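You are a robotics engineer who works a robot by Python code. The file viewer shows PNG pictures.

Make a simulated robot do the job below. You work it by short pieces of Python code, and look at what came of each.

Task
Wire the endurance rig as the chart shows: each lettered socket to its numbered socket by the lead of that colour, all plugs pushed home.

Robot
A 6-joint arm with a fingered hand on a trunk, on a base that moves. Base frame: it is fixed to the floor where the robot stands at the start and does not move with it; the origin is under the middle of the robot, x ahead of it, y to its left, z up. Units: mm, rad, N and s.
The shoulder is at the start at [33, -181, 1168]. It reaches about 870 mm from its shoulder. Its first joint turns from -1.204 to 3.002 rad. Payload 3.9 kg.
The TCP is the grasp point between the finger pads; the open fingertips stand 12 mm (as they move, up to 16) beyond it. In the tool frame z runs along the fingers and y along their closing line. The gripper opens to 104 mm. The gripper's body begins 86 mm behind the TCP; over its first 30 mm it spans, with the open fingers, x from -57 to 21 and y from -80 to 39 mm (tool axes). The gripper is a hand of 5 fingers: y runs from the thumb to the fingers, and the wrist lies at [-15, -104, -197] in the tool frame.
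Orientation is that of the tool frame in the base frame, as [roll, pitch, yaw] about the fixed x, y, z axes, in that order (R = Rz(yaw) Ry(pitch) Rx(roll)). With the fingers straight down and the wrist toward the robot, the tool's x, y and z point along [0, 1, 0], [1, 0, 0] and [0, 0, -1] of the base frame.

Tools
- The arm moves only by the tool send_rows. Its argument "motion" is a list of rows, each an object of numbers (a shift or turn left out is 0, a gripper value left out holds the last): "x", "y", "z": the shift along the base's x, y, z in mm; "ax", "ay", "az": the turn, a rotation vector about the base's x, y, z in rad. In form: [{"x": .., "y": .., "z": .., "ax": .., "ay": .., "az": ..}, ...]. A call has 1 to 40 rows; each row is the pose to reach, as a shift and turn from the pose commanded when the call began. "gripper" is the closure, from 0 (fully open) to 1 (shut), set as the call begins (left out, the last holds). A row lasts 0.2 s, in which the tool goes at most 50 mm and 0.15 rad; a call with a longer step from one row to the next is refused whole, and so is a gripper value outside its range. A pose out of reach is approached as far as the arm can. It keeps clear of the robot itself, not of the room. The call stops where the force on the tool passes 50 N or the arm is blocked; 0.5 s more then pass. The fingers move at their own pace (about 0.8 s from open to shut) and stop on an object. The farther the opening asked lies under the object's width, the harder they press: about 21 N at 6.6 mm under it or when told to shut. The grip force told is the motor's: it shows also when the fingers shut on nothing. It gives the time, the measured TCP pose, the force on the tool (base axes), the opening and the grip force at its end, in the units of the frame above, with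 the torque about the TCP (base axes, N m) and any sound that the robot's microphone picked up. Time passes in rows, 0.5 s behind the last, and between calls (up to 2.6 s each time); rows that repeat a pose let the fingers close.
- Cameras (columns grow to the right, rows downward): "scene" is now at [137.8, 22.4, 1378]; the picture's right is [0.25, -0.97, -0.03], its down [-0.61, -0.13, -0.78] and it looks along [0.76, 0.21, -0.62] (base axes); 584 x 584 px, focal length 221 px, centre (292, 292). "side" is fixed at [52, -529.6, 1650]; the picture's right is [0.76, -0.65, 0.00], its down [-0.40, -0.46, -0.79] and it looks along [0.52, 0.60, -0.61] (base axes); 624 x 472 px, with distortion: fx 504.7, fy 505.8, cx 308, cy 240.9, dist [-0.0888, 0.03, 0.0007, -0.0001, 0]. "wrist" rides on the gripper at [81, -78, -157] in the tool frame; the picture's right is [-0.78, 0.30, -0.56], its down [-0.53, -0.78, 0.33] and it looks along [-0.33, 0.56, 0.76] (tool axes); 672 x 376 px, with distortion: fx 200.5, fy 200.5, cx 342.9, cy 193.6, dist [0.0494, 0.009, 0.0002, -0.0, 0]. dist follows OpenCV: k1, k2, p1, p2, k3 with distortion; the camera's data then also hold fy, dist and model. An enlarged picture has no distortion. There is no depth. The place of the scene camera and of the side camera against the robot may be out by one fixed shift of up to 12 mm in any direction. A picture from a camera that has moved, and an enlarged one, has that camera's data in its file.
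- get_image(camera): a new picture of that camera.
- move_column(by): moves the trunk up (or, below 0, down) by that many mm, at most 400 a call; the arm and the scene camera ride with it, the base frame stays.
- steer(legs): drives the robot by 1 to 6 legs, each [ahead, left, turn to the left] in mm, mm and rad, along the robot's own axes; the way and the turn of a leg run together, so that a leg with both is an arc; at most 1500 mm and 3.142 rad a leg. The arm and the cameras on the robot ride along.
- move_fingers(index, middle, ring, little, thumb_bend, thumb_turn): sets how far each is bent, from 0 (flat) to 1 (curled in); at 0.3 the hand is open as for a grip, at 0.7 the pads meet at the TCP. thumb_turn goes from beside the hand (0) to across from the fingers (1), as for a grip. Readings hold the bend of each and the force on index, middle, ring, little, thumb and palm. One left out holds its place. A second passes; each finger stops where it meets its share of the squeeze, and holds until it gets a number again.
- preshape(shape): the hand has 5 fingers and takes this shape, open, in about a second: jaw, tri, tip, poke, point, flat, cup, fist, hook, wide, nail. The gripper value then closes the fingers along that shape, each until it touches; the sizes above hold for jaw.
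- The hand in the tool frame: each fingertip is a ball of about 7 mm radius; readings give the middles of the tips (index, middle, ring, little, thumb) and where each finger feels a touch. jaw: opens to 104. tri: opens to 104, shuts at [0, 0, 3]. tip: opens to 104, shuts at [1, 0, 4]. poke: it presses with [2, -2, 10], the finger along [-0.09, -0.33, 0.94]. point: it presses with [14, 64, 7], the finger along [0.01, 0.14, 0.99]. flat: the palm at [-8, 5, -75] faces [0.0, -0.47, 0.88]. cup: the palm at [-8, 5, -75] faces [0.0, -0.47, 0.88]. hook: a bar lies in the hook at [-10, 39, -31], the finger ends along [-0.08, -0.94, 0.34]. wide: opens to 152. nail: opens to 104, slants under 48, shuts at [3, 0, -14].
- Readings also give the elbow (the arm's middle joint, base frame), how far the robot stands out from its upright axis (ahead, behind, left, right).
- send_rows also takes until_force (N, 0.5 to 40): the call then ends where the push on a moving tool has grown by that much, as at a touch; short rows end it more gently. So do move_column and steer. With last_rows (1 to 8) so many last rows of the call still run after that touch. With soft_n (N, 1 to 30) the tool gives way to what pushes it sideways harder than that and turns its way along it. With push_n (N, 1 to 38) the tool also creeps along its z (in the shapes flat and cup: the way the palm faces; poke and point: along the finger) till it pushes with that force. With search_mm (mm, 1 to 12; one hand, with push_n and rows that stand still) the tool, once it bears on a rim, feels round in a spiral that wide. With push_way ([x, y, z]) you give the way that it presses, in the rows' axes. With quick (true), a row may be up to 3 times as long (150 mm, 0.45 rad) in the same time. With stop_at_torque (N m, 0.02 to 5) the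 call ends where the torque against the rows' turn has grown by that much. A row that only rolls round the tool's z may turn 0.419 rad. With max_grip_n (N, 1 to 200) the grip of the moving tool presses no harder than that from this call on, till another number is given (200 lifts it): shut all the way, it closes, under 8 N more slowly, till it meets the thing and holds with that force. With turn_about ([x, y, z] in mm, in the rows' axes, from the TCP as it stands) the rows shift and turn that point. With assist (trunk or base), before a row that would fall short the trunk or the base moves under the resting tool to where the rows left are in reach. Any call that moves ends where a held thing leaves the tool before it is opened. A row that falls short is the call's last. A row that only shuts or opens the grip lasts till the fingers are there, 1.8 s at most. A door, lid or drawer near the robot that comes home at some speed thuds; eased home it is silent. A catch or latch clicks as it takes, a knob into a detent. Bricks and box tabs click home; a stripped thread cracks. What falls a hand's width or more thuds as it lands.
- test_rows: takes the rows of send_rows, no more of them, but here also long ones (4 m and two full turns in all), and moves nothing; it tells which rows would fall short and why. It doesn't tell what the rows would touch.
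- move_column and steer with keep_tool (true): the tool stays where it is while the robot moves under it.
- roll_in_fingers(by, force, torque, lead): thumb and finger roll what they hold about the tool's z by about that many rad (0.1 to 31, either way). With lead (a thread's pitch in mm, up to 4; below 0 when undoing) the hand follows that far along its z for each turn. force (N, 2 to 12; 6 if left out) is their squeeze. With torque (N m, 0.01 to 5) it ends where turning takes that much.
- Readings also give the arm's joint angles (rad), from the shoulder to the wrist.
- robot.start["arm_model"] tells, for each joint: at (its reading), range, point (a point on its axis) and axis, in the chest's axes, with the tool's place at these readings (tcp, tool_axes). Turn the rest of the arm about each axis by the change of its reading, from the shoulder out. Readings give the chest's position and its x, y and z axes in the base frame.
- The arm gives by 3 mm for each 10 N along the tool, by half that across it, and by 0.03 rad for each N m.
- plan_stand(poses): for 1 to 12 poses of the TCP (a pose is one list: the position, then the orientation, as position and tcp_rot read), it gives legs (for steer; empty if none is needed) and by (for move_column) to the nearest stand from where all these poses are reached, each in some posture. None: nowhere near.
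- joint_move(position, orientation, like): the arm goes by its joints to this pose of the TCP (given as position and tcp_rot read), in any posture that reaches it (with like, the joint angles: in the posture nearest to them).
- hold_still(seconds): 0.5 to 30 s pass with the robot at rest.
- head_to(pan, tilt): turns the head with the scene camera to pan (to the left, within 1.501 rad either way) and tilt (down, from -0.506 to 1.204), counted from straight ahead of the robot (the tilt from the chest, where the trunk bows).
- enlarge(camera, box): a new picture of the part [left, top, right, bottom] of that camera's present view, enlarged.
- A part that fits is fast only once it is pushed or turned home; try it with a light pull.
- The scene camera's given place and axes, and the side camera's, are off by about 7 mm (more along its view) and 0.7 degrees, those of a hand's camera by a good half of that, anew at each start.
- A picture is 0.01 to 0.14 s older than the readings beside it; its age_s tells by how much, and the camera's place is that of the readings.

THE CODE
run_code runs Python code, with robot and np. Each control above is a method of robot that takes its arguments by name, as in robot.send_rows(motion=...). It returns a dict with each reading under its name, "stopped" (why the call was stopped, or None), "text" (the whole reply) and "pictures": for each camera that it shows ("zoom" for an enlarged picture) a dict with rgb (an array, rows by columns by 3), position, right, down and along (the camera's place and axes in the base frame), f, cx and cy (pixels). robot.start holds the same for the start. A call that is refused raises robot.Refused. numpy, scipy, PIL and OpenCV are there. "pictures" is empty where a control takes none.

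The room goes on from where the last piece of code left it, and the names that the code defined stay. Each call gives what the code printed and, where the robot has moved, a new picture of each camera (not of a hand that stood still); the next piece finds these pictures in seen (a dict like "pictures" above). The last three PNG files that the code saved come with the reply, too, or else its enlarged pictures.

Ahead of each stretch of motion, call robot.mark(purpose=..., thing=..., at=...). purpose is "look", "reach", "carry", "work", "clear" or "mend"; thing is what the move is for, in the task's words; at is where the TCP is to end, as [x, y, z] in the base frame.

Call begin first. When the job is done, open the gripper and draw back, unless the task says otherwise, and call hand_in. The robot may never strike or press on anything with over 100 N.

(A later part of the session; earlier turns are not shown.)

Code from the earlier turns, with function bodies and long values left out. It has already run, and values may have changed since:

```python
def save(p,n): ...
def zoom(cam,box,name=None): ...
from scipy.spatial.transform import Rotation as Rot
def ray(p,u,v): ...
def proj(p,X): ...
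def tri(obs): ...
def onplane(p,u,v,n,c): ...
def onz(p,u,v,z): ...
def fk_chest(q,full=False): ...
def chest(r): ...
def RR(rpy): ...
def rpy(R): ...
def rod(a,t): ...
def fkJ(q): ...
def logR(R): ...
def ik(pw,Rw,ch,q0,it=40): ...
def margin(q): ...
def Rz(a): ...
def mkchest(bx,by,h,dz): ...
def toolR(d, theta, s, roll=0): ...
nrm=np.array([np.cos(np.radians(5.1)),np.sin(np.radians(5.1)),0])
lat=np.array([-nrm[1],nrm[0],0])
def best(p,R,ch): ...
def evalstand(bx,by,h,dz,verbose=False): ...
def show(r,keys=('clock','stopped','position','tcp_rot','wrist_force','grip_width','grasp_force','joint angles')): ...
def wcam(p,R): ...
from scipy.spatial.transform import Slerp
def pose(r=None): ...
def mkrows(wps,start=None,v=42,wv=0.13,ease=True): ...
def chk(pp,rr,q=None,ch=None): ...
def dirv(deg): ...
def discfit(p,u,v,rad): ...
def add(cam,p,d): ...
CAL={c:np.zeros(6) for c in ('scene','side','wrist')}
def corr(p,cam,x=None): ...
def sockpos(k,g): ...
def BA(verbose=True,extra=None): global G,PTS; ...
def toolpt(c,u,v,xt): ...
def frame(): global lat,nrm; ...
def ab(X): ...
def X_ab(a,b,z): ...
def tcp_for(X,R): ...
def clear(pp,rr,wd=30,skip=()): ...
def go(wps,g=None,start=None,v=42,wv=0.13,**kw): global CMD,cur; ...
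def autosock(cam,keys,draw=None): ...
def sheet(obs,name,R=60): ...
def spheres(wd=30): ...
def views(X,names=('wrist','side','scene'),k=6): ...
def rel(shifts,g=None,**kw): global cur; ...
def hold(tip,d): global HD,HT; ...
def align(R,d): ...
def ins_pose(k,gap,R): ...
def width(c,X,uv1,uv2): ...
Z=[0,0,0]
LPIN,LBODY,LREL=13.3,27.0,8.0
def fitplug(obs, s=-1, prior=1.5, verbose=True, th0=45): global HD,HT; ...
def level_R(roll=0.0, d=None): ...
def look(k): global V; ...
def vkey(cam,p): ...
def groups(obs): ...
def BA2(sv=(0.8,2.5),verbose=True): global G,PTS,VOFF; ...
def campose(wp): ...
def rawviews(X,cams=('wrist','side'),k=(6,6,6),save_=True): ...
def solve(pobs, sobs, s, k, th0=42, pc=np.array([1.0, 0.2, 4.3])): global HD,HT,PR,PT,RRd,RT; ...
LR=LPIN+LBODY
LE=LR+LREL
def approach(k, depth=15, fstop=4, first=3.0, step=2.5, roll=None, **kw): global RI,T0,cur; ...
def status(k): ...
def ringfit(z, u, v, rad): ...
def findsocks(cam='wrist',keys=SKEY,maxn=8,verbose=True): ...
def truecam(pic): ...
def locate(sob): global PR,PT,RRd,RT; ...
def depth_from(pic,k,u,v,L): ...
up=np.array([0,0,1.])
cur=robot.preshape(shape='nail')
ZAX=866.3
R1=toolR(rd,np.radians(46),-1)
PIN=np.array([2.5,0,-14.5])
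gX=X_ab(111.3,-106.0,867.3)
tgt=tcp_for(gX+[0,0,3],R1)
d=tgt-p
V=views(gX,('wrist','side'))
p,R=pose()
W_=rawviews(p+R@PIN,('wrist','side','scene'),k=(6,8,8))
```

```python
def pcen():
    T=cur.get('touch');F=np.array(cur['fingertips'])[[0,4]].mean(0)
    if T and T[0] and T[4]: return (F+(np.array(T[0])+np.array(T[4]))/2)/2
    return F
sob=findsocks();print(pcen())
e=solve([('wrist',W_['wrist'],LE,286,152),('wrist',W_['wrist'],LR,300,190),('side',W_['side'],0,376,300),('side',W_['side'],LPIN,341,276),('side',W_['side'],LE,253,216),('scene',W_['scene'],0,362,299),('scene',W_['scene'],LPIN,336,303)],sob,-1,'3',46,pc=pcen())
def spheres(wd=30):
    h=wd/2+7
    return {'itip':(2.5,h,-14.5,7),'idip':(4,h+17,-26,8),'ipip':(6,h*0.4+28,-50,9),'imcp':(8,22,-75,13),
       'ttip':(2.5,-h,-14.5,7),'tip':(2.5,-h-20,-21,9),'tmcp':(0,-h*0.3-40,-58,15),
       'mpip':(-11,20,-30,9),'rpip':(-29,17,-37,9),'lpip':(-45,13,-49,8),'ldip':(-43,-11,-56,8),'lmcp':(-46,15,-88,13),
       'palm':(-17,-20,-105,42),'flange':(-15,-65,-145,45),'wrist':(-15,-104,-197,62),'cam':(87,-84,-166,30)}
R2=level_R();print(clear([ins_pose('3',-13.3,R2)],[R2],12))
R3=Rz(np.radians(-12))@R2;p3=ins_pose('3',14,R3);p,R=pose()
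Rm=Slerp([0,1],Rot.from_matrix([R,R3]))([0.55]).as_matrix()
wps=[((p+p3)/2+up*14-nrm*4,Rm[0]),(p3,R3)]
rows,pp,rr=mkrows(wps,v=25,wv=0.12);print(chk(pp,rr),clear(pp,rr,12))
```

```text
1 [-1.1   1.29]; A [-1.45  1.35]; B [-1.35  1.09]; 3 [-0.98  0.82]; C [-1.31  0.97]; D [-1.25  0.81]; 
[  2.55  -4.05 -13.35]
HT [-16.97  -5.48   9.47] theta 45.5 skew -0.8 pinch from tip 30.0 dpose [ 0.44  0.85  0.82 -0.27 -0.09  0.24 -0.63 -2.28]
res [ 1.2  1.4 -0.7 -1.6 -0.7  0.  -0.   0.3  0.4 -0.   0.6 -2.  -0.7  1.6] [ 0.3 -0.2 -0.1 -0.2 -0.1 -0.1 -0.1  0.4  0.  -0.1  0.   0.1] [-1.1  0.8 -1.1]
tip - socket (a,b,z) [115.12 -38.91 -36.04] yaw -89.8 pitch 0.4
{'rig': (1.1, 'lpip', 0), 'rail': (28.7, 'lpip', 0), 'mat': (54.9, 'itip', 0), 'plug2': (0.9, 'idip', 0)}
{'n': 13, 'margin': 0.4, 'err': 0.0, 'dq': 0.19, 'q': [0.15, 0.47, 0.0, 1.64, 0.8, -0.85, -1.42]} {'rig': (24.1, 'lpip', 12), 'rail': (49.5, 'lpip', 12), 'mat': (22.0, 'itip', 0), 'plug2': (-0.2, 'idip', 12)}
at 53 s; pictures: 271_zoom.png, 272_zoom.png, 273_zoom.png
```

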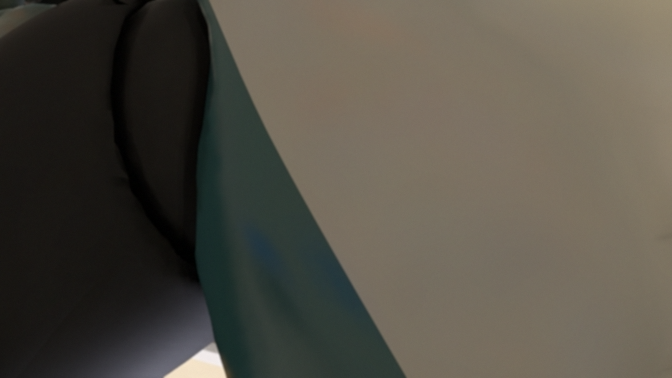

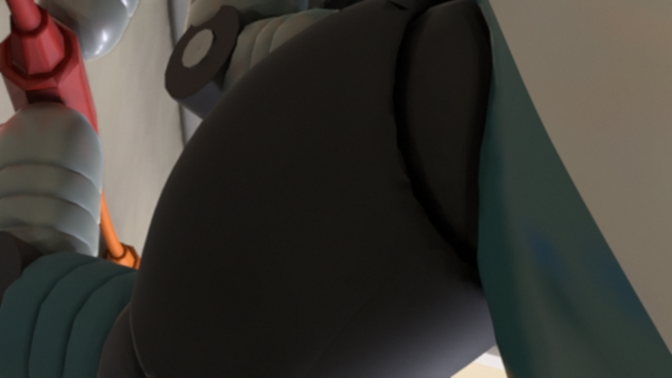

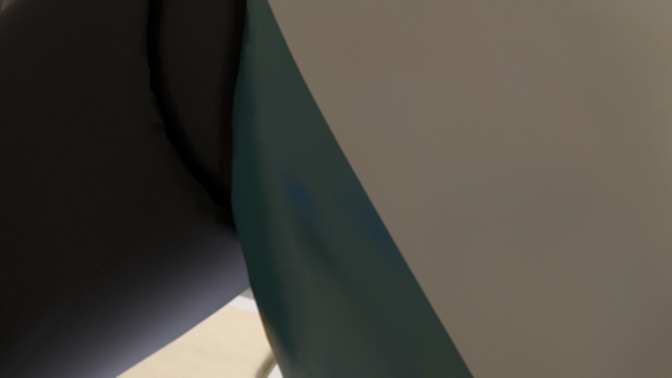

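```python
ROLL=np.radians(7)
R2=level_R(ROLL);print(clear([ins_pose('3',-13.3,R2)],[R2],12), R2[:,1])
R3=Rz(np.radians(-14))@level_R(ROLL*0.3);p3=ins_pose('3',16,R3)-lat*7;p,R=pose()
Rm=Slerp([0,1],Rot.from_matrix([R,R3]))([0.55]).as_matrix()
wps=[((p+p3)/2+up*12-nrm*4,Rm[0]),(p3,R3)]
rows,pp,rr=mkrows(wps,v=25,wv=0.12);print(chk(pp,rr),clear(pp,rr,12))
go(wps,v=25,wv=0.12,g=1.0,max_grip_n=200);print(cur['fingertips'],cur.get('touch'),cur['finger forces'])
def look2(k,cams=('wrist','side')):
    global W_
    p,R=pose();W_=rawviews(p+R@(HT-HD*22),cams,k=(6,8,8))
    for c in W_: print(c,'tip,front,rear,relief,socket',proj(corr(W_[c],c),[p+R@(HT-L*HD) for L in (0,LPIN,LR,LE)]+[sockpos(k,G)]).round().tolist())
look2('3')
```

```text
{'rig': (1.1, 'lpip', 0), 'rail': (27.8, 'lpip', 0), 'mat': (54.0, 'ttip', 0), 'plug2': (4.7, 'idip', 0)} [-0.1   0.99  0.12]
{'n': 13, 'margin': 0.4, 'err': 0.0, 'dq': 0.2, 'q': [0.12, 0.49, 0.0, 1.65, 0.81, -0.8, -1.38]} {'rig': (25.8, 'lpip', 12), 'rail': (50.9, 'lpip', 12), 'mat': (21.7, 'itip', 0), 'plug2': (4.0, 'idip', 12)}
{'clock': 55.6, 'stopped': None, 'position': [607.2, 134.7, 914.6], 'tcp_rot': [3.089, 0.799, 2.956], 'wrist_force': [-0.5, 0.3, 0.1], 'grip_width': 3.0, 'grasp_force': 9.3, 'joint angles': [0.108, 0.49, 0.0, 1.674, 0.789, -0.798, -1.354]}
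  err [-0.3  -1.09  0.33] [-0.03 -0.24 -0.09]
[[4.0, 7.0, -12.9], [-7.1, -3.0, -59.4], [-25.3, -4.4, -65.7], [-38.0, -5.9, -71.3], [2.5, -14.4, -13.7]] [[2.5, 2.1, -8.8], None, None, None, [1.4, -8.6, -7.6]] [10.8, 0.1, 0.0, 0.0, 10.6, 0.0]
wrist tip,front,rear,relief,socket [[358.0, 253.0], [347.0, 219.0], [321.0, 136.0], [312.0, 108.0], [382.0, 222.0]]
side tip,front,rear,relief,socket [[380.0, 209.0], [339.0, 226.0], [256.0, 259.0], [231.0, 269.0], [399.0, 172.0]]
at 56 s; pictures: scene, wrist, side, a.png, b.png
```

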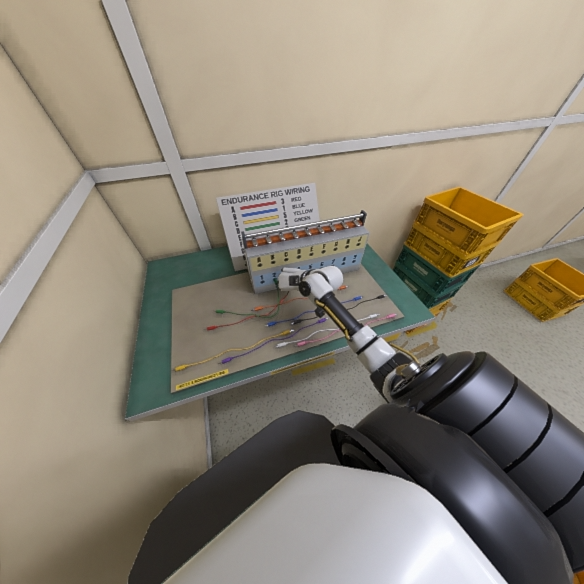

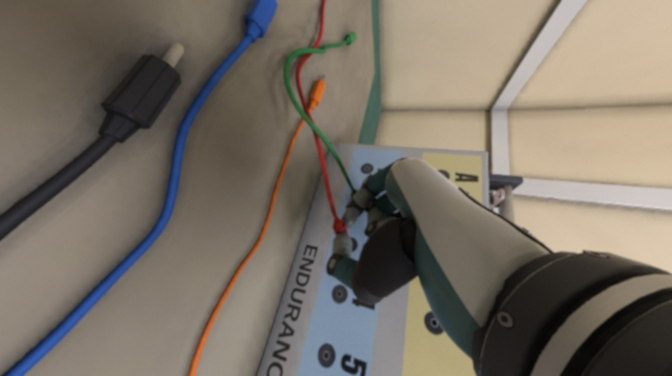

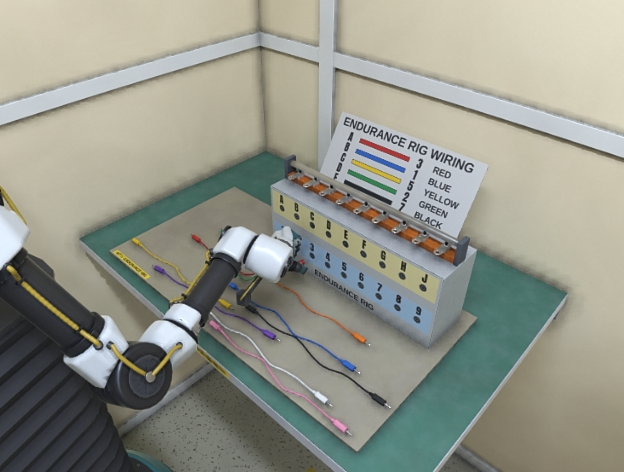

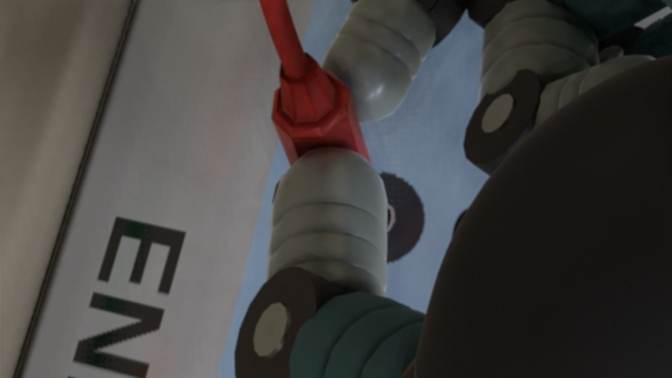

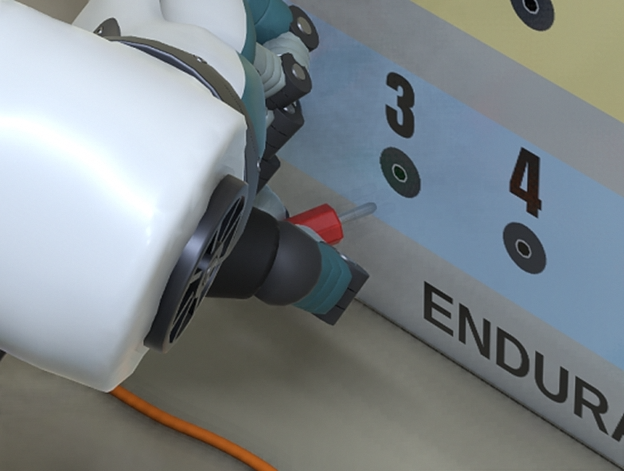

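```python
def blank():
    save(np.zeros((8,8,3),np.uint8),'z.png')
sob=findsocks()
e=solve([('wrist',W_['wrist'],LE,296,68),('wrist',W_['wrist'],LR,311,104),('side',W_['side'],0,376,206),('side',W_['side'],LPIN,336,221.5)],sob,-1,'3',46,pc=pcen())
print(proj(corr(W_['side'],'side'),sockpos('3',G)));blank()
```

```text
D [-0.65 -0.65]; 4 [-0.77 -0.81]; 5 [-0.83 -0.78]; 1 [-0.58 -0.99]; 
HT [-16.76  -6.99   9.22] theta 41.2 skew -4.4 pinch from tip 27.9 dpose [ 0.82 -0.52  0.69 -0.96 -0.28  0.02  0.    0.  ]
res [ 0.7  0.6 -0.4 -0.4  0.4 -0.6 -0.8  0.3] [ 0.1 -0.1  0.1 -0.   0.1  0.   0.1  0.1] [-1.2  1.1 -1.3]
tip - socket (a,b,z) [16.32 -6.78  1.19] yaw -17.9 pitch 4.4
[[399.47 171.65]]
at 56 s; pictures: z.png
```

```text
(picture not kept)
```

```python
def to_gap(k,gap,roll=0.0,v=8):
    global RI
    RI=level_R(roll)
    go([(ins_pose(k,gap,RI),RI)],start=(PT,RT),v=v,wv=0.1);print(cur['fingertips'][0],cur['fingertips'][4],cur.get('touch'),cur['finger forces'])
to_gap('3',3.5,np.radians(6));look2('3')
```

```text
{'clock': 57.4, 'stopped': None, 'position': [617.8, 136.6, 915.3], 'tcp_rot': [2.996, 0.717, -3.077], 'wrist_force': [-0.6, -0.3, 0.7], 'grip_width': 3.0, 'grasp_force': 9.2, 'joint angles': [0.279, 0.618, 0.0, 1.429, 1.351, -1.023, -1.81]}
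  err [ 0.41 -3.18 -0.76] [ 0.25  0.32 -0.02]
[8.8, 6.0, -12.6] [2.5, -14.4, -13.7] [[6.4, 2.0, -8.8], None, None, None, [5.7, -8.3, -8.7]] [10.1, 0.0, 0.1, 0.0, 10.1, 0.0]
wrist tip,front,rear,relief,socket [[368.0, 264.0], [352.0, 223.0], [315.0, 125.0], [303.0, 92.0], [380.0, 257.0]]
side tip,front,rear,relief,socket [[367.0, 200.0], [335.0, 221.0], [267.0, 265.0], [247.0, 278.0], [367.0, 187.0]]
at 58 s; pictures: scene, wrist, side, a.png, b.png
```

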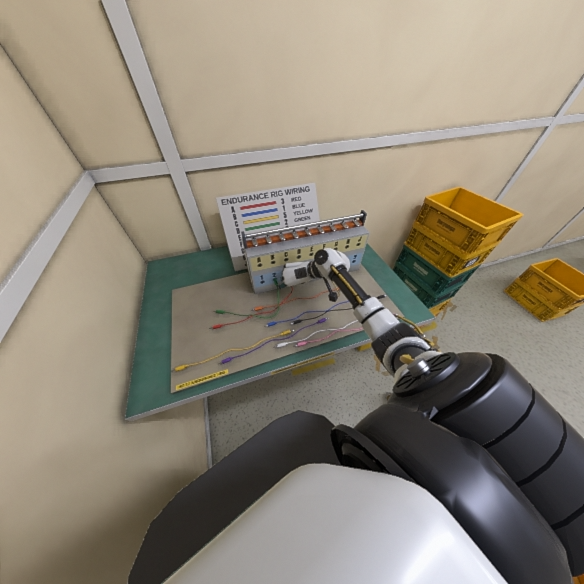

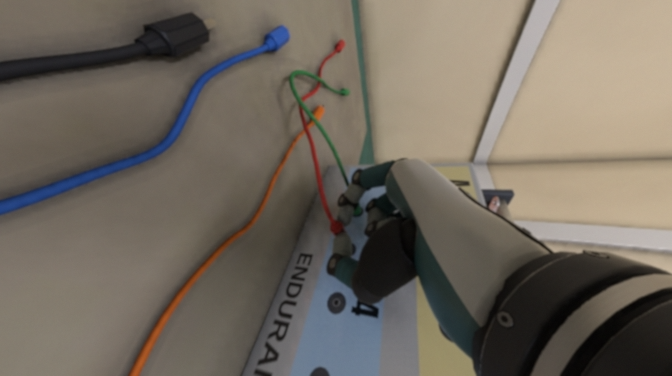

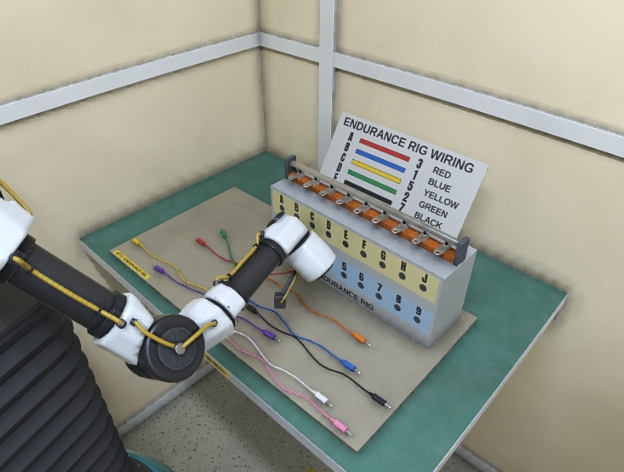

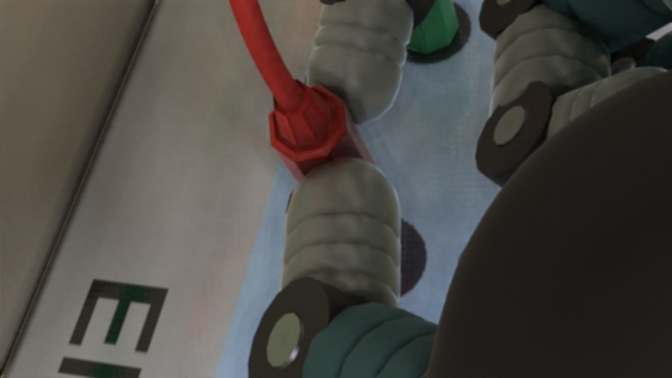

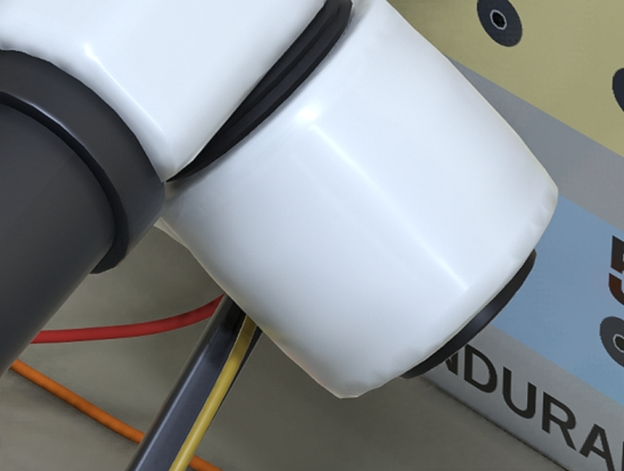

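```python
p,R=pose();c=p+R@pcen()
Rn=Rz(np.radians(-12))@rod(nrm,np.radians(-3))@R
go([(c-nrm*3-Rn@pcen(),Rn)],wv=0.1,g=1.0,max_grip_n=9);print(cur['fingertips'][0],cur['fingertips'][4],cur.get('touch'),cur['finger forces'])
look2('3')
```

```text
{'clock': 59.0, 'stopped': None, 'position': [613.4, 134.6, 915.7], 'tcp_rot': [3.064, 0.724, 3.039], 'wrist_force': [-0.3, 0.3, -0.5], 'grip_width': 4.9, 'grasp_force': 4.0, 'joint angles': [0.183, 0.555, 0.0, 1.592, 1.018, -0.895, -1.485]}
  err [-2.38  0.84  0.66] [ 0.02 -0.41 -0.14]
[3.8, 6.1, -13.2] [4.4, -13.5, -14.9] [[4.8, 2.2, -7.7], None, None, None, [6.6, -9.9, -7.8]] [3.7, 0.0, 0.0, 0.0, 3.7, 0.0]
wrist tip,front,rear,relief,socket [[363.0, 265.0], [348.0, 223.0], [313.0, 125.0], [301.0, 92.0], [386.0, 232.0]]
side tip,front,rear,relief,socket [[382.0, 208.0], [343.0, 225.0], [262.0, 260.0], [238.0, 270.0], [384.0, 180.0]]
at 59 s; pictures: scene, wrist, side, a.png, b.png
```

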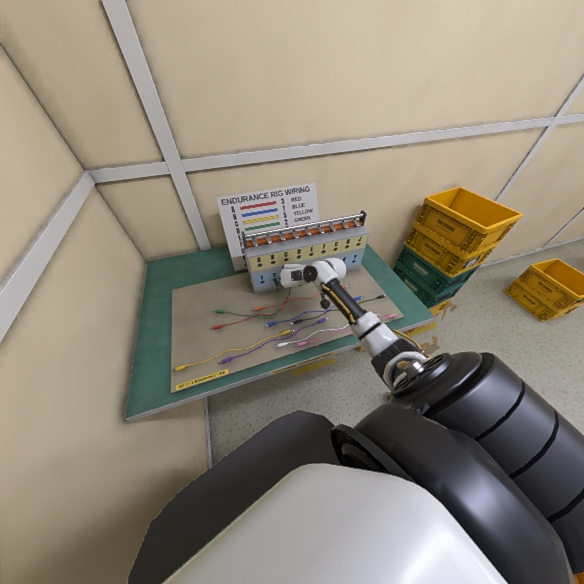

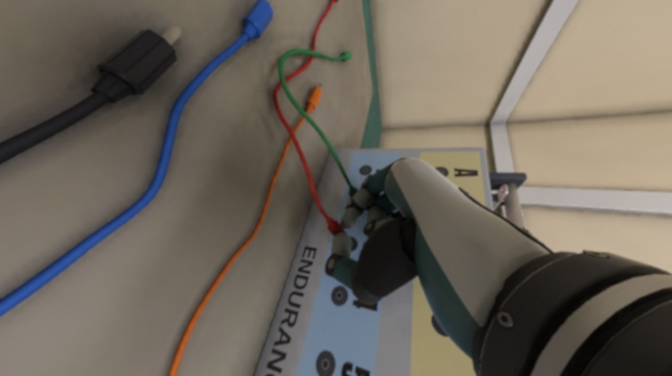

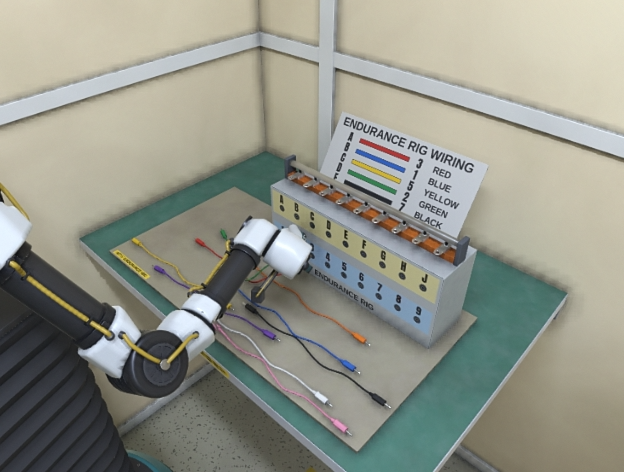

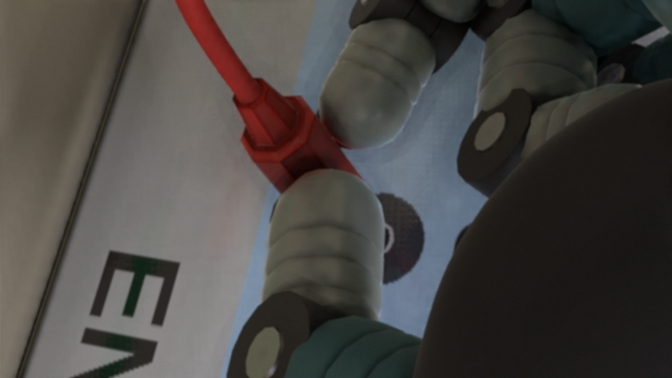

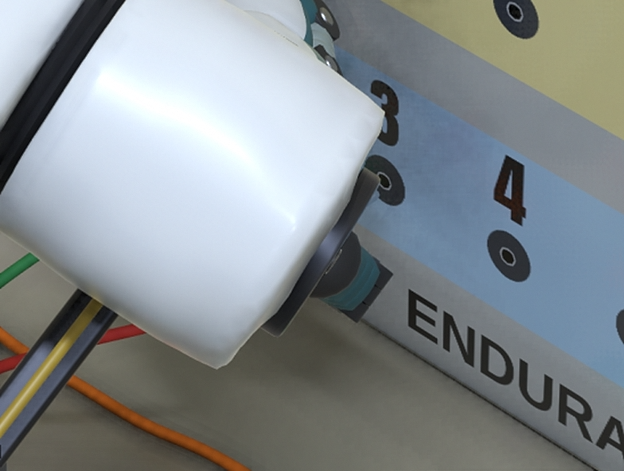

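```python
sob=findsocks()
LREL=8.8;LE=LR+LREL
T=cur['touch'];pc=(np.array(T[0])+np.array(T[4]))/2;print(pc)
e=solve([('wrist',W_['wrist'],LE,249,91),('wrist',W_['wrist'],LR,278,128)],sob,-1,'3',38,pc=pc)
x=zoom('wrist',[305,205,375,250],'a.png');y=zoom('side',[290,240,330,280],'b.png');z_=zoom('scene',[255,255,315,315],'c.png')
```

```text
4 [-1.69  1.44]; 5 [-1.85  1.89]; 1 [-1.24  0.17]; 
[ 5.7  -3.85 -7.75]
HT [-19.63  -4.84   5.59] theta 27.4 skew -0.6 pinch from tip 28.6 dpose [ 1.39  1.69  0.89 -1.06 -0.24 -0.13  0.    0.  ]
res [ 0.   0.4  0.  -0.6] [ 0.2 -0.4  0.2 -0.1 -0.1  0.4] [-0.1  0.5 -0.1]
tip - socket (a,b,z) [ 7.91 -5.18  5.04] yaw -9.0 pitch 14.0
at 59 s; pictures: a.png, b.png, c.png
```

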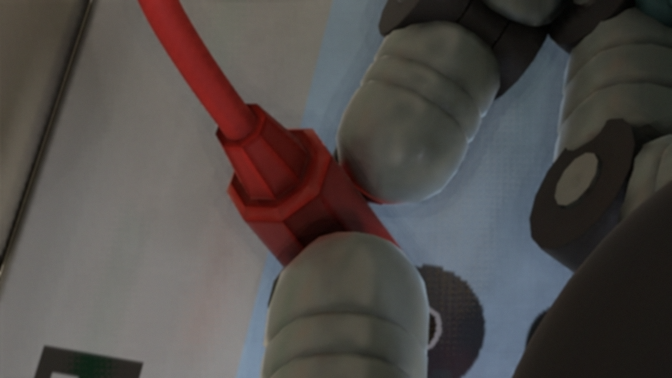

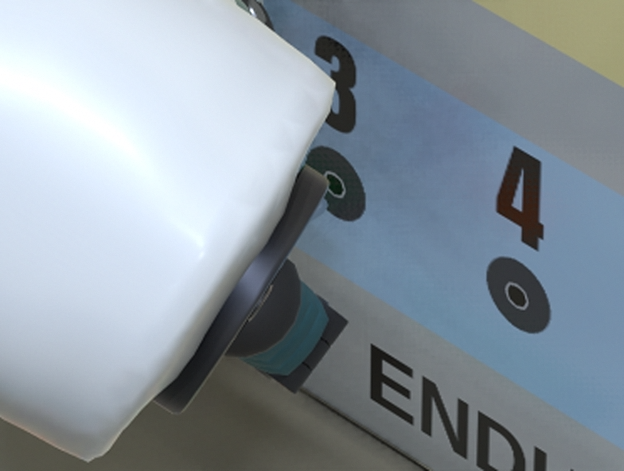

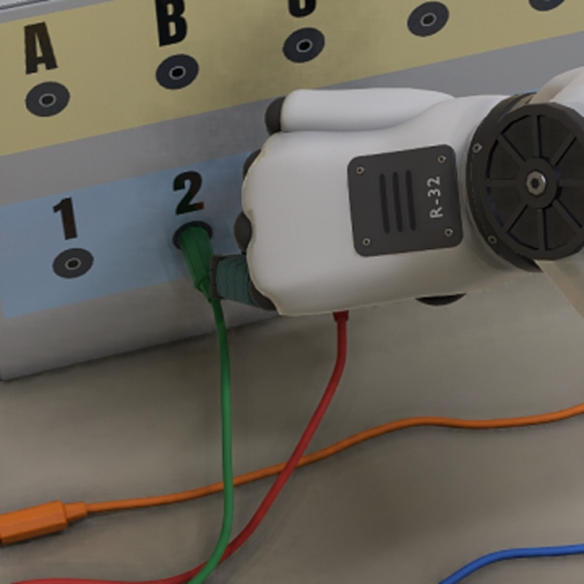

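```python
e=solve([('wrist',x,LE,240,121),('wrist',x,LR,281,173),('side',y,0,329,204),('scene',z_,LE,341,319)],sob+findsocks('scene','ABC1'),-1,'3',32,pc=pc)
c=truecam(x);print(proj(c,[PT+RT@(HT-L*HD) for L in (0,LPIN,LR,LE)]))
S=spheres(8)
for dth in (0,5,10,14):
    Rr=rod(lat,np.radians(dth))@Rz(np.radians(9))@RT
    dd=Rr@HD;print(dth,np.degrees(np.arcsin(dd[2])).round(1),clear([ins_pose('3',0,Rr)],[Rr],8))
blank()
```

```text
A [-0.02  1.43]; B [0.08 1.47]; C [0.08 1.47]; 1 [0.06 1.64]; 
HT [-18.53  -5.41   8.2 ] theta 30.6 skew -2.1 pinch from tip 29.0 dpose [ 1.23  1.8   0.89 -1.45 -0.56 -1.93  0.01 -1.5 ]
res [ 0.7 -0.2 -0.7 -0.9  0.3 -0.4  0.8 -0.1] [ 0.2  0.   0.3 -0.  -0.   0.6  0.1  0.2 -0.3  0.1 -0.3  0.1 -0.2 -0.5] [-0.6  0.4 -0.9]
tip - socket (a,b,z) [ 7.24 -5.6   2.34] yaw -10.4 pitch 10.7
[[415.22 358.73]
 [374.26 302.09]
 [278.41 169.53]
 [242.79 120.26]]
0 10.7 {'rig': (10.4, 'lpip', 0), 'rail': (36.7, 'lpip', 0), 'mat': (54.8, 'ttip', 0), 'plug2': (5.5, 'idip', 0)}
5 5.7 {'rig': (5.0, 'lpip', 0), 'rail': (31.2, 'lpip', 0), 'mat': (57.4, 'ttip', 0), 'plug2': (7.6, 'idip', 0)}
10 0.7 {'rig': (-0.5, 'lpip', 0), 'rail': (26.0, 'lpip', 0), 'mat': (60.1, 'ttip', 0), 'plug2': (9.9, 'idip', 0)}
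14 -3.3 {'rig': (-5.0, 'lpip', 0), 'rail': (22.0, 'lpip', 0), 'mat': (62.1, 'ttip', 0), 'plug2': (11.9, 'idip', 0)}
at 59 s; pictures: z.png
```

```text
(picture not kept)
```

```python
RI=rod(lat,np.radians(3))@Rz(np.radians(7))@RT
go([(ins_pose('3',2,RI),RI)],start=(PT,RT),v=4,wv=0.06);print(cur['fingertips'][0],cur['fingertips'][4],cur.get('touch'),cur['finger forces'])
sob=findsocks()
x=zoom('wrist',[305,205,375,250],'a.png');y=zoom('side',[290,240,330,280],'b.png');z_=zoom('scene',[255,255,315,315],'c.png')
```

```text
{'clock': 60.1, 'stopped': None, 'position': [618.3, 139.5, 912.9], 'tcp_rot': [3.071, 0.671, -3.119], 'wrist_force': [0.3, -0.9, -0.2], 'grip_width': 4.9, 'grasp_force': 3.9, 'joint angles': [0.274, 0.571, 0.0, 1.489, 1.154, -1.03, -1.63]}
  err [-0.22 -0.42 -1.86] [-0.21 -0.03 -0.2 ]
[3.8, 6.1, -13.2] [4.4, -13.5, -14.9] [[6.4, 1.8, -6.4], None, None, None, [6.6, -10.0, -8.9]] [3.6, 0.0, 0.0, 0.0, 3.6, 0.0]
4 [-0.25  1.27];
at 60 s; pictures: scene, wrist, side, a.png, b.png, c.png
```

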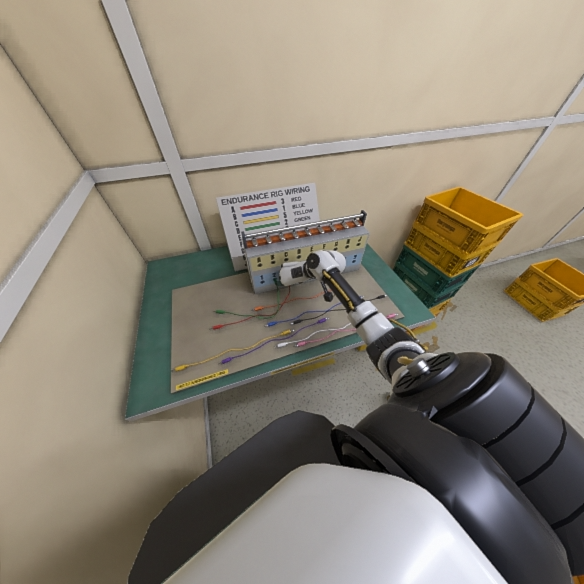

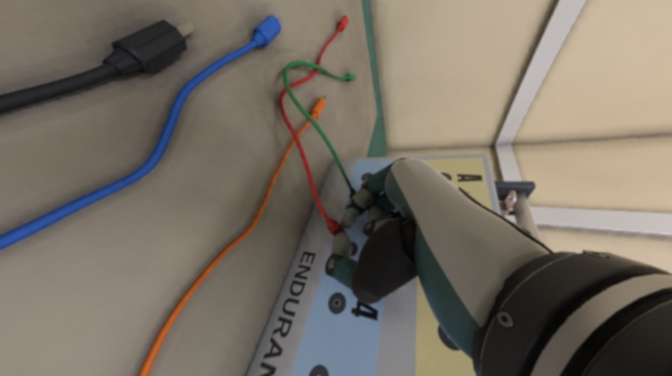

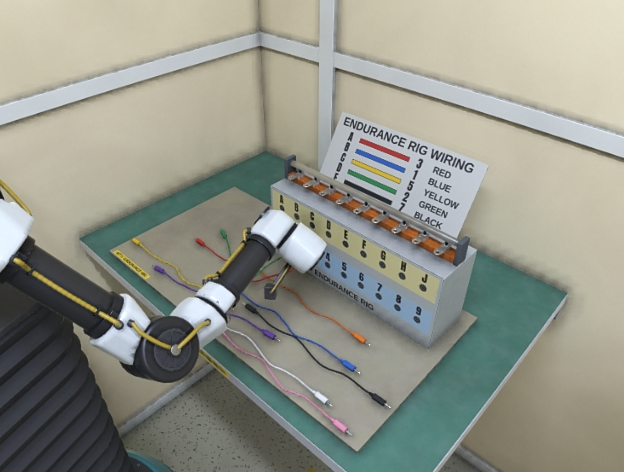

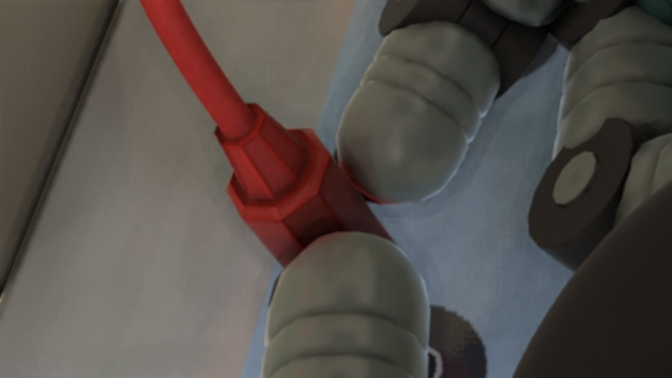

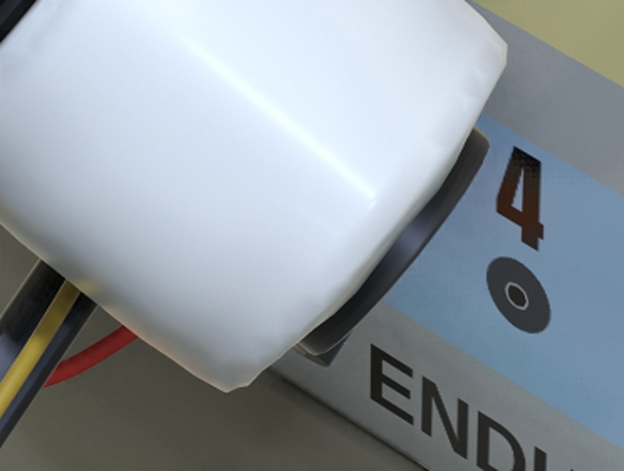

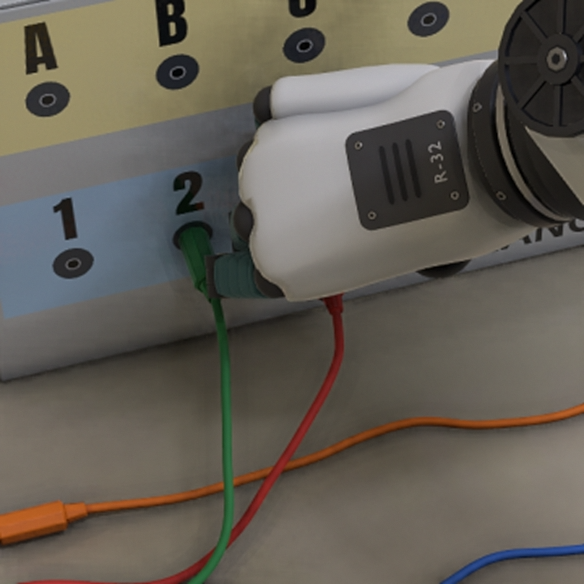

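```python
locate(sob+[('wrist',x,'3',424,364)]);print(ab(PT+RT@HT)-ab(sockpos('3',G)))
e=ab(PT+RT@HT)-ab(sockpos('3',G));c0_=-lat*e[1]*0.7-up*e[2]*0.7
robot.mark(purpose='work',thing='push red plug into socket 3',at=(PT+nrm*15).tolist())
sh=[c0_+nrm*a+up*h+lat*l for a,h,l in ((1,0,0),(2,0,0),(3,0,0),(4,0.4,0),(5,1.2,-0.3),(6,2.2,-0.6),(7,3,-1),(8,3.5,-1.2),(9,3.7,-1.3))]
rel(sh,until_force=2.0);status('3')
sob=findsocks()
x=zoom('wrist',[305,205,375,250],'a.png');z_=zoom('scene',[255,255,315,315],'c.png')
```

```text
[ 0.67  0.44 -0.7 ]
{'clock': 62.2, 'stopped': 'stopped in row 8: the held thing left the tool; the commanded pose is now the measured one', 'position': [625.9, 136.8, 917.2], 'wrist_force': [-2.7, -0.9, -1.3], 'torque': [0.08, -0.07, 0.01], 'grip_width': 0.0, 'grasp_force': 3.4, 'finger forces': [0.1, 0.0, 0.0, 1.3, 0.0, 0.0]}
tip - socket [-5.13 -1.62  2.59] force (in,lat,z) [-2.77 -0.67 -1.3 ] touch [None, None, None, [-50.8, 15.7, -40.6], None] []
4 [-0.6   1.15]; 1 [-0.58  0.8 ];
at 62 s; pictures: scene, wrist, side, a.png, c.png
```

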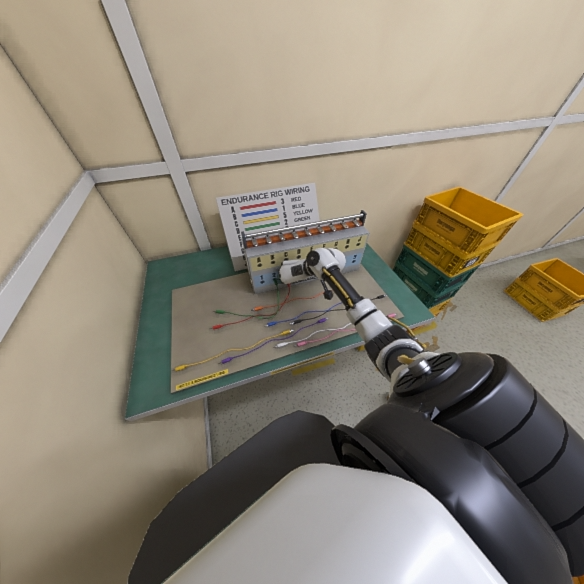

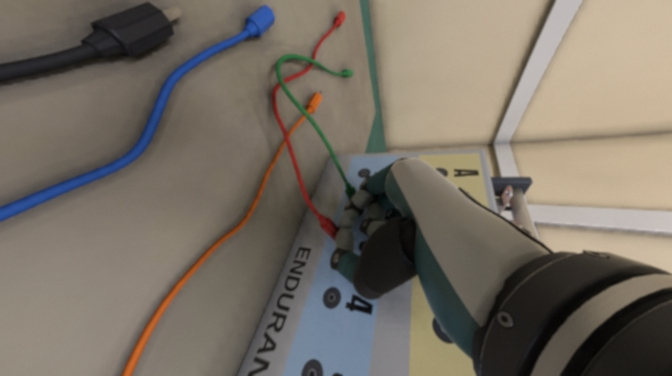

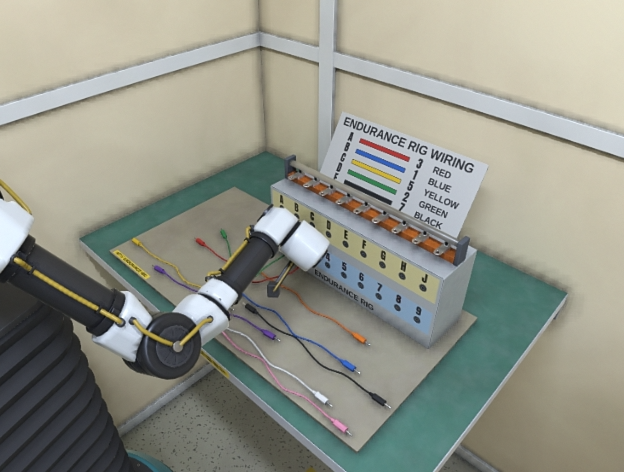

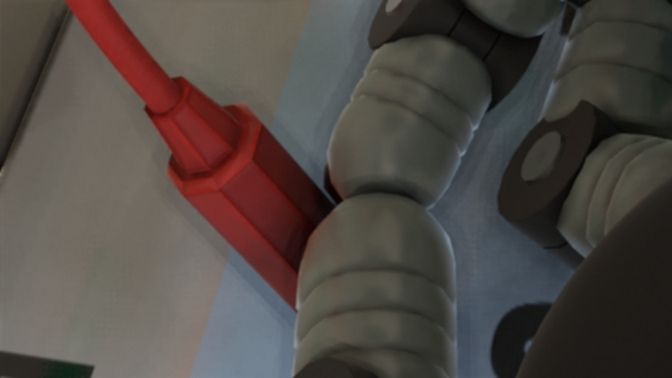

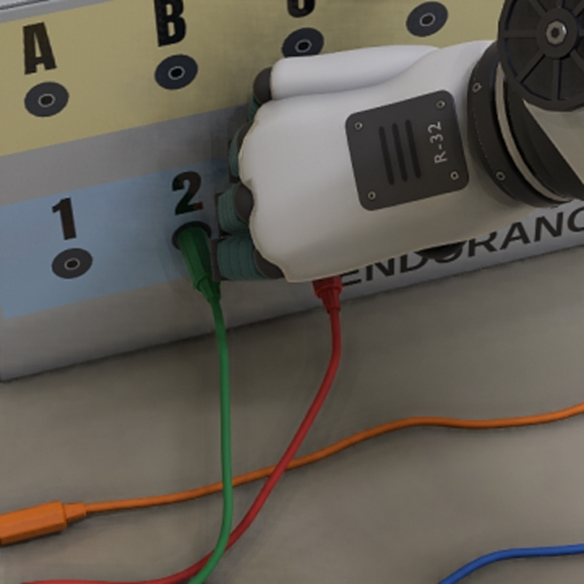

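```python
locate(sob);cw=truecam(x);cs=corr(z_,'scene',CAL['scene']+np.array([0,-1.5,0,0,0,0]))
for n,a,b in [('relief',(168,93),(334,313))]:
    X,e=tri([(cw,*a),(cs,*b)]);print(n,ab(X)-ab(sockpos('3',G)),e)
p,R=pose();robot.mark(purpose='mend',thing='red plug hanging in socket 3',at=(p-nrm*28+up*30).tolist())
Rn=Rz(np.radians(-10))@rod(lat,np.radians(-7))@R
go([(p-nrm*8+up*8,R),(p-nrm*28+up*30-lat*6,Rn)],v=15,wv=0.1,max_grip_n=200,g=0.9)
cur=robot.preshape(shape='tip');print(cur['fingertips'])
W_=rawviews(sockpos('3',G)-nrm*20,('wrist','side','scene'),k=(6,8,9))
```

```text
relief [ 45.78   3.25 -11.88] [0.6, 0.6]
{'clock': 63.9, 'stopped': None, 'position': [597.0, 129.5, 946.7], 'tcp_rot': [3.062, 0.791, 2.982], 'wrist_force': [-0.1, 0.1, -0.5], 'grip_width': 11.1, 'grasp_force': 0.1, 'joint angles': [0.07, 0.595, 0.0, 1.777, 0.887, -0.824, -1.307]}
  err [-1.51  1.04 -0.5 ] [-0.08  0.24 -0.08]
[[1.4, 56.9, 2.7], [-8.2, -3.9, -46.9], [-25.1, -7.2, -54.9], [-35.9, -8.3, -62.2], [0.7, -57.4, 1.4]]
at 66 s; pictures: scene, wrist, side, a.png, b.png, c.png
```

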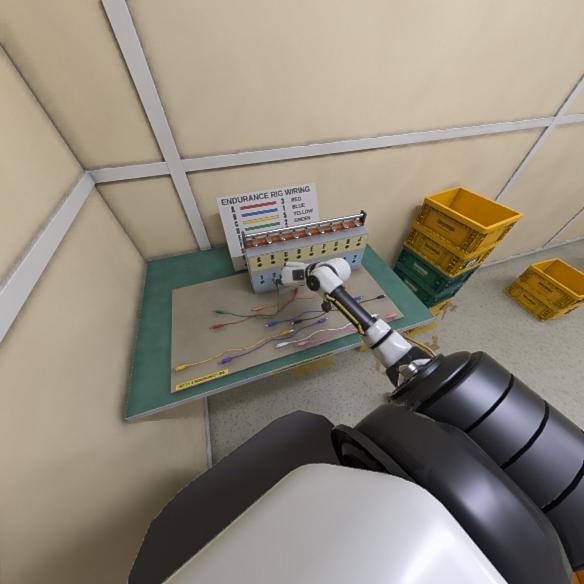

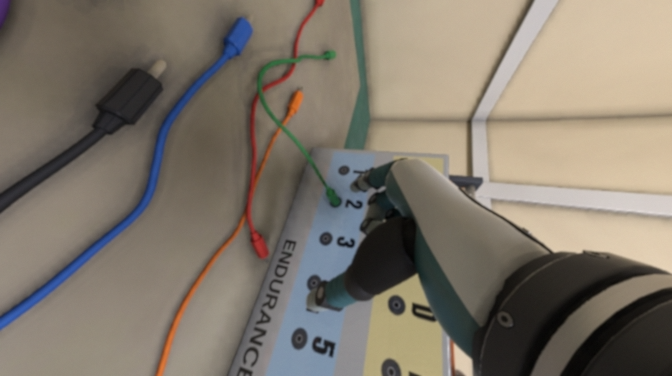

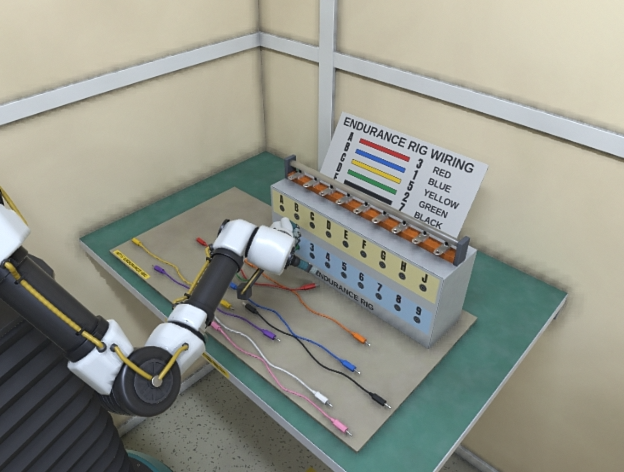

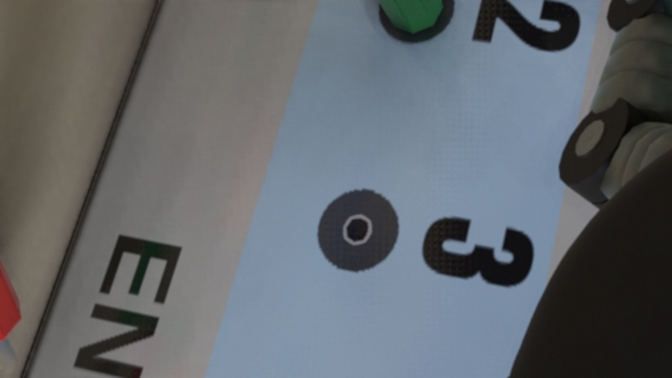

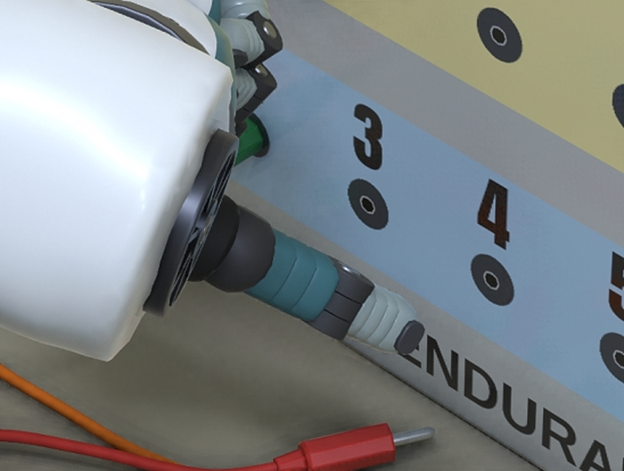

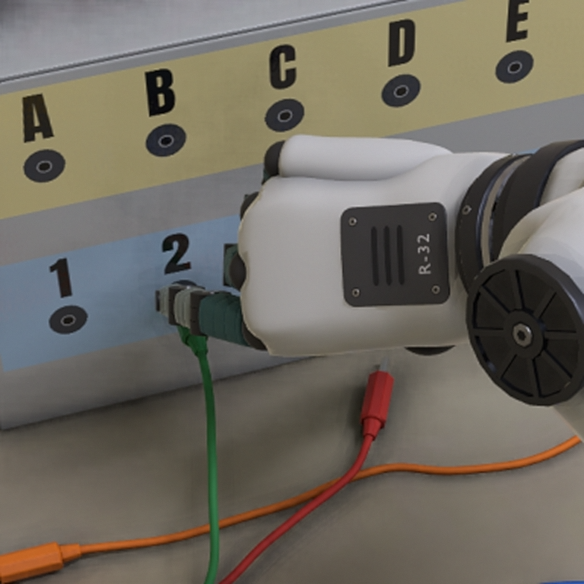

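```python
def sph_tip(wd=30):
    h=wd/2+7
    return {'itip':(0.5,h,3.5,7),'idip':(3,h*0.75+9,-18,8),'ipip':(5,h*0.45+23,-40,9),'imcp':(8,22,-70,13),
       'ttip':(0,-h,2.5,7),'tip':(0,-h*0.7-14,-23,10),'tmcp':(0,-h*0.3-35,-60,17),
       'mpip':(-11,20,-30,9),'rpip':(-29,17,-37,9),'lpip':(-44,15,-45,8),'ldip':(-43,-11,-54,8),'lmcp':(-46,15,-88,13),
       'palm':(-17,-20,-105,42),'flange':(-15,-65,-145,45),'wrist':(-15,-104,-197,62),'cam':(87,-84,-166,30)}
spheres=sph_tip;PIN=np.array([0.3,0,3.3])
cs=corr(W_['scene'],'scene',CAL['scene']+np.array([0,-1.5,0,0,0,0]));cd=corr(W_['side'],'side')
T_,e1_=tri([(cd,434,432),(cs,384,358)]);B_,e2_=tri([(cd,274,465),(cs,369,436)]);print(ab(T_),e1_,ab(B_),e2_)
T_=onz(cd,434,432,866);B_=onz(cd,274,465,866.5);print(ab(T_),ab(B_))
rd=T_-B_;rd[2]=0;rd/=np.linalg.norm(rd);print(np.degrees(np.arctan2(rd[1],rd[0])),np.linalg.norm(T_-B_))
R1=toolR(rd,np.radians(44),-1);gX=T_-rd*(LPIN+13);gX[2]=867.5
wps=[(tcp_for(gX+[0,0,38]-rd*8,R1),R1),(tcp_for(gX+[0,0,12],R1),R1)]
rows,pp,rr=mkrows(wps,v=18);print(chk(pp,rr),clear(pp,rr,25),clear([tcp_for(gX,R1)],[R1],25))
robot.mark(purpose='mend',thing='fallen plug of the red lead',at=tcp_for(gX,R1).tolist())
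go(wps,g=0.77,v=18);print(cur['fingertips'])
W_=rawviews(gX+[0,0,6],('wrist','side'),k=(6,8))
p,R=pose();FT=p+np.array(cur['fingertips'])@R.T
for c in W_: print(c,proj(corr(W_[c],c),FT[[0,4]]).round().tolist(),proj(corr(W_[c],c),[gX,T_,B_]))
```

```text
[  12.69 -134.73  864.06] [0.4, 0.4] [  56.21 -113.52  866.63] [0.2, 0.2]
[  13.81 -135.99  866.  ] [  55.87 -113.32  866.5 ]
-23.492910329194927 47.77932691093187
{'n': 5, 'margin': 0.76, 'err': 0.1, 'dq': 0.2, 'q': [0.1, 0.39, 0.0, 1.59, 0.43, -0.72, -1.06]} {'rig': (20.7, 'itip', 4), 'rail': (55.9, 'lpip', 1), 'mat': (11.7, 'itip', 4), 'plug2': (19.8, 'ipip', 3)} {'rig': (20.7, 'itip', 0), 'rail': (72.7, 'lmcp', 0), 'mat': (-0.3, 'itip', 0)}
{'clock': 68.2, 'stopped': None, 'position': [605.1, 107.3, 883.9], 'tcp_rot': [3.139, 0.77, 2.73], 'wrist_force': [0.1, 0.9, 0.1], 'grip_width': 25.1, 'grasp_force': 0.0, 'joint angles': [0.091, 0.389, 0.0, 1.606, 0.417, -0.73, -1.049]}
  err [1.05 1.22 1.82] [ 0.05 -0.15  0.01]
[[1.0, 14.5, 3.3], [-7.7, -4.3, -48.3], [-24.7, -7.6, -55.8], [-35.9, -8.3, -62.2], [-0.3, -18.3, 1.9]]
wrist [[409.0, 118.0], [355.0, 307.0]] [[301.8  187.46]
 [328.44 254.32]
 [261.89 118.52]]
side [[298.0, 185.0], [332.0, 254.0]] [[314.6  255.43]
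 [402.17 240.55]
 [242.37 273.51]]
at 68 s; pictures: scene, wrist, side, a.png, b.png
```

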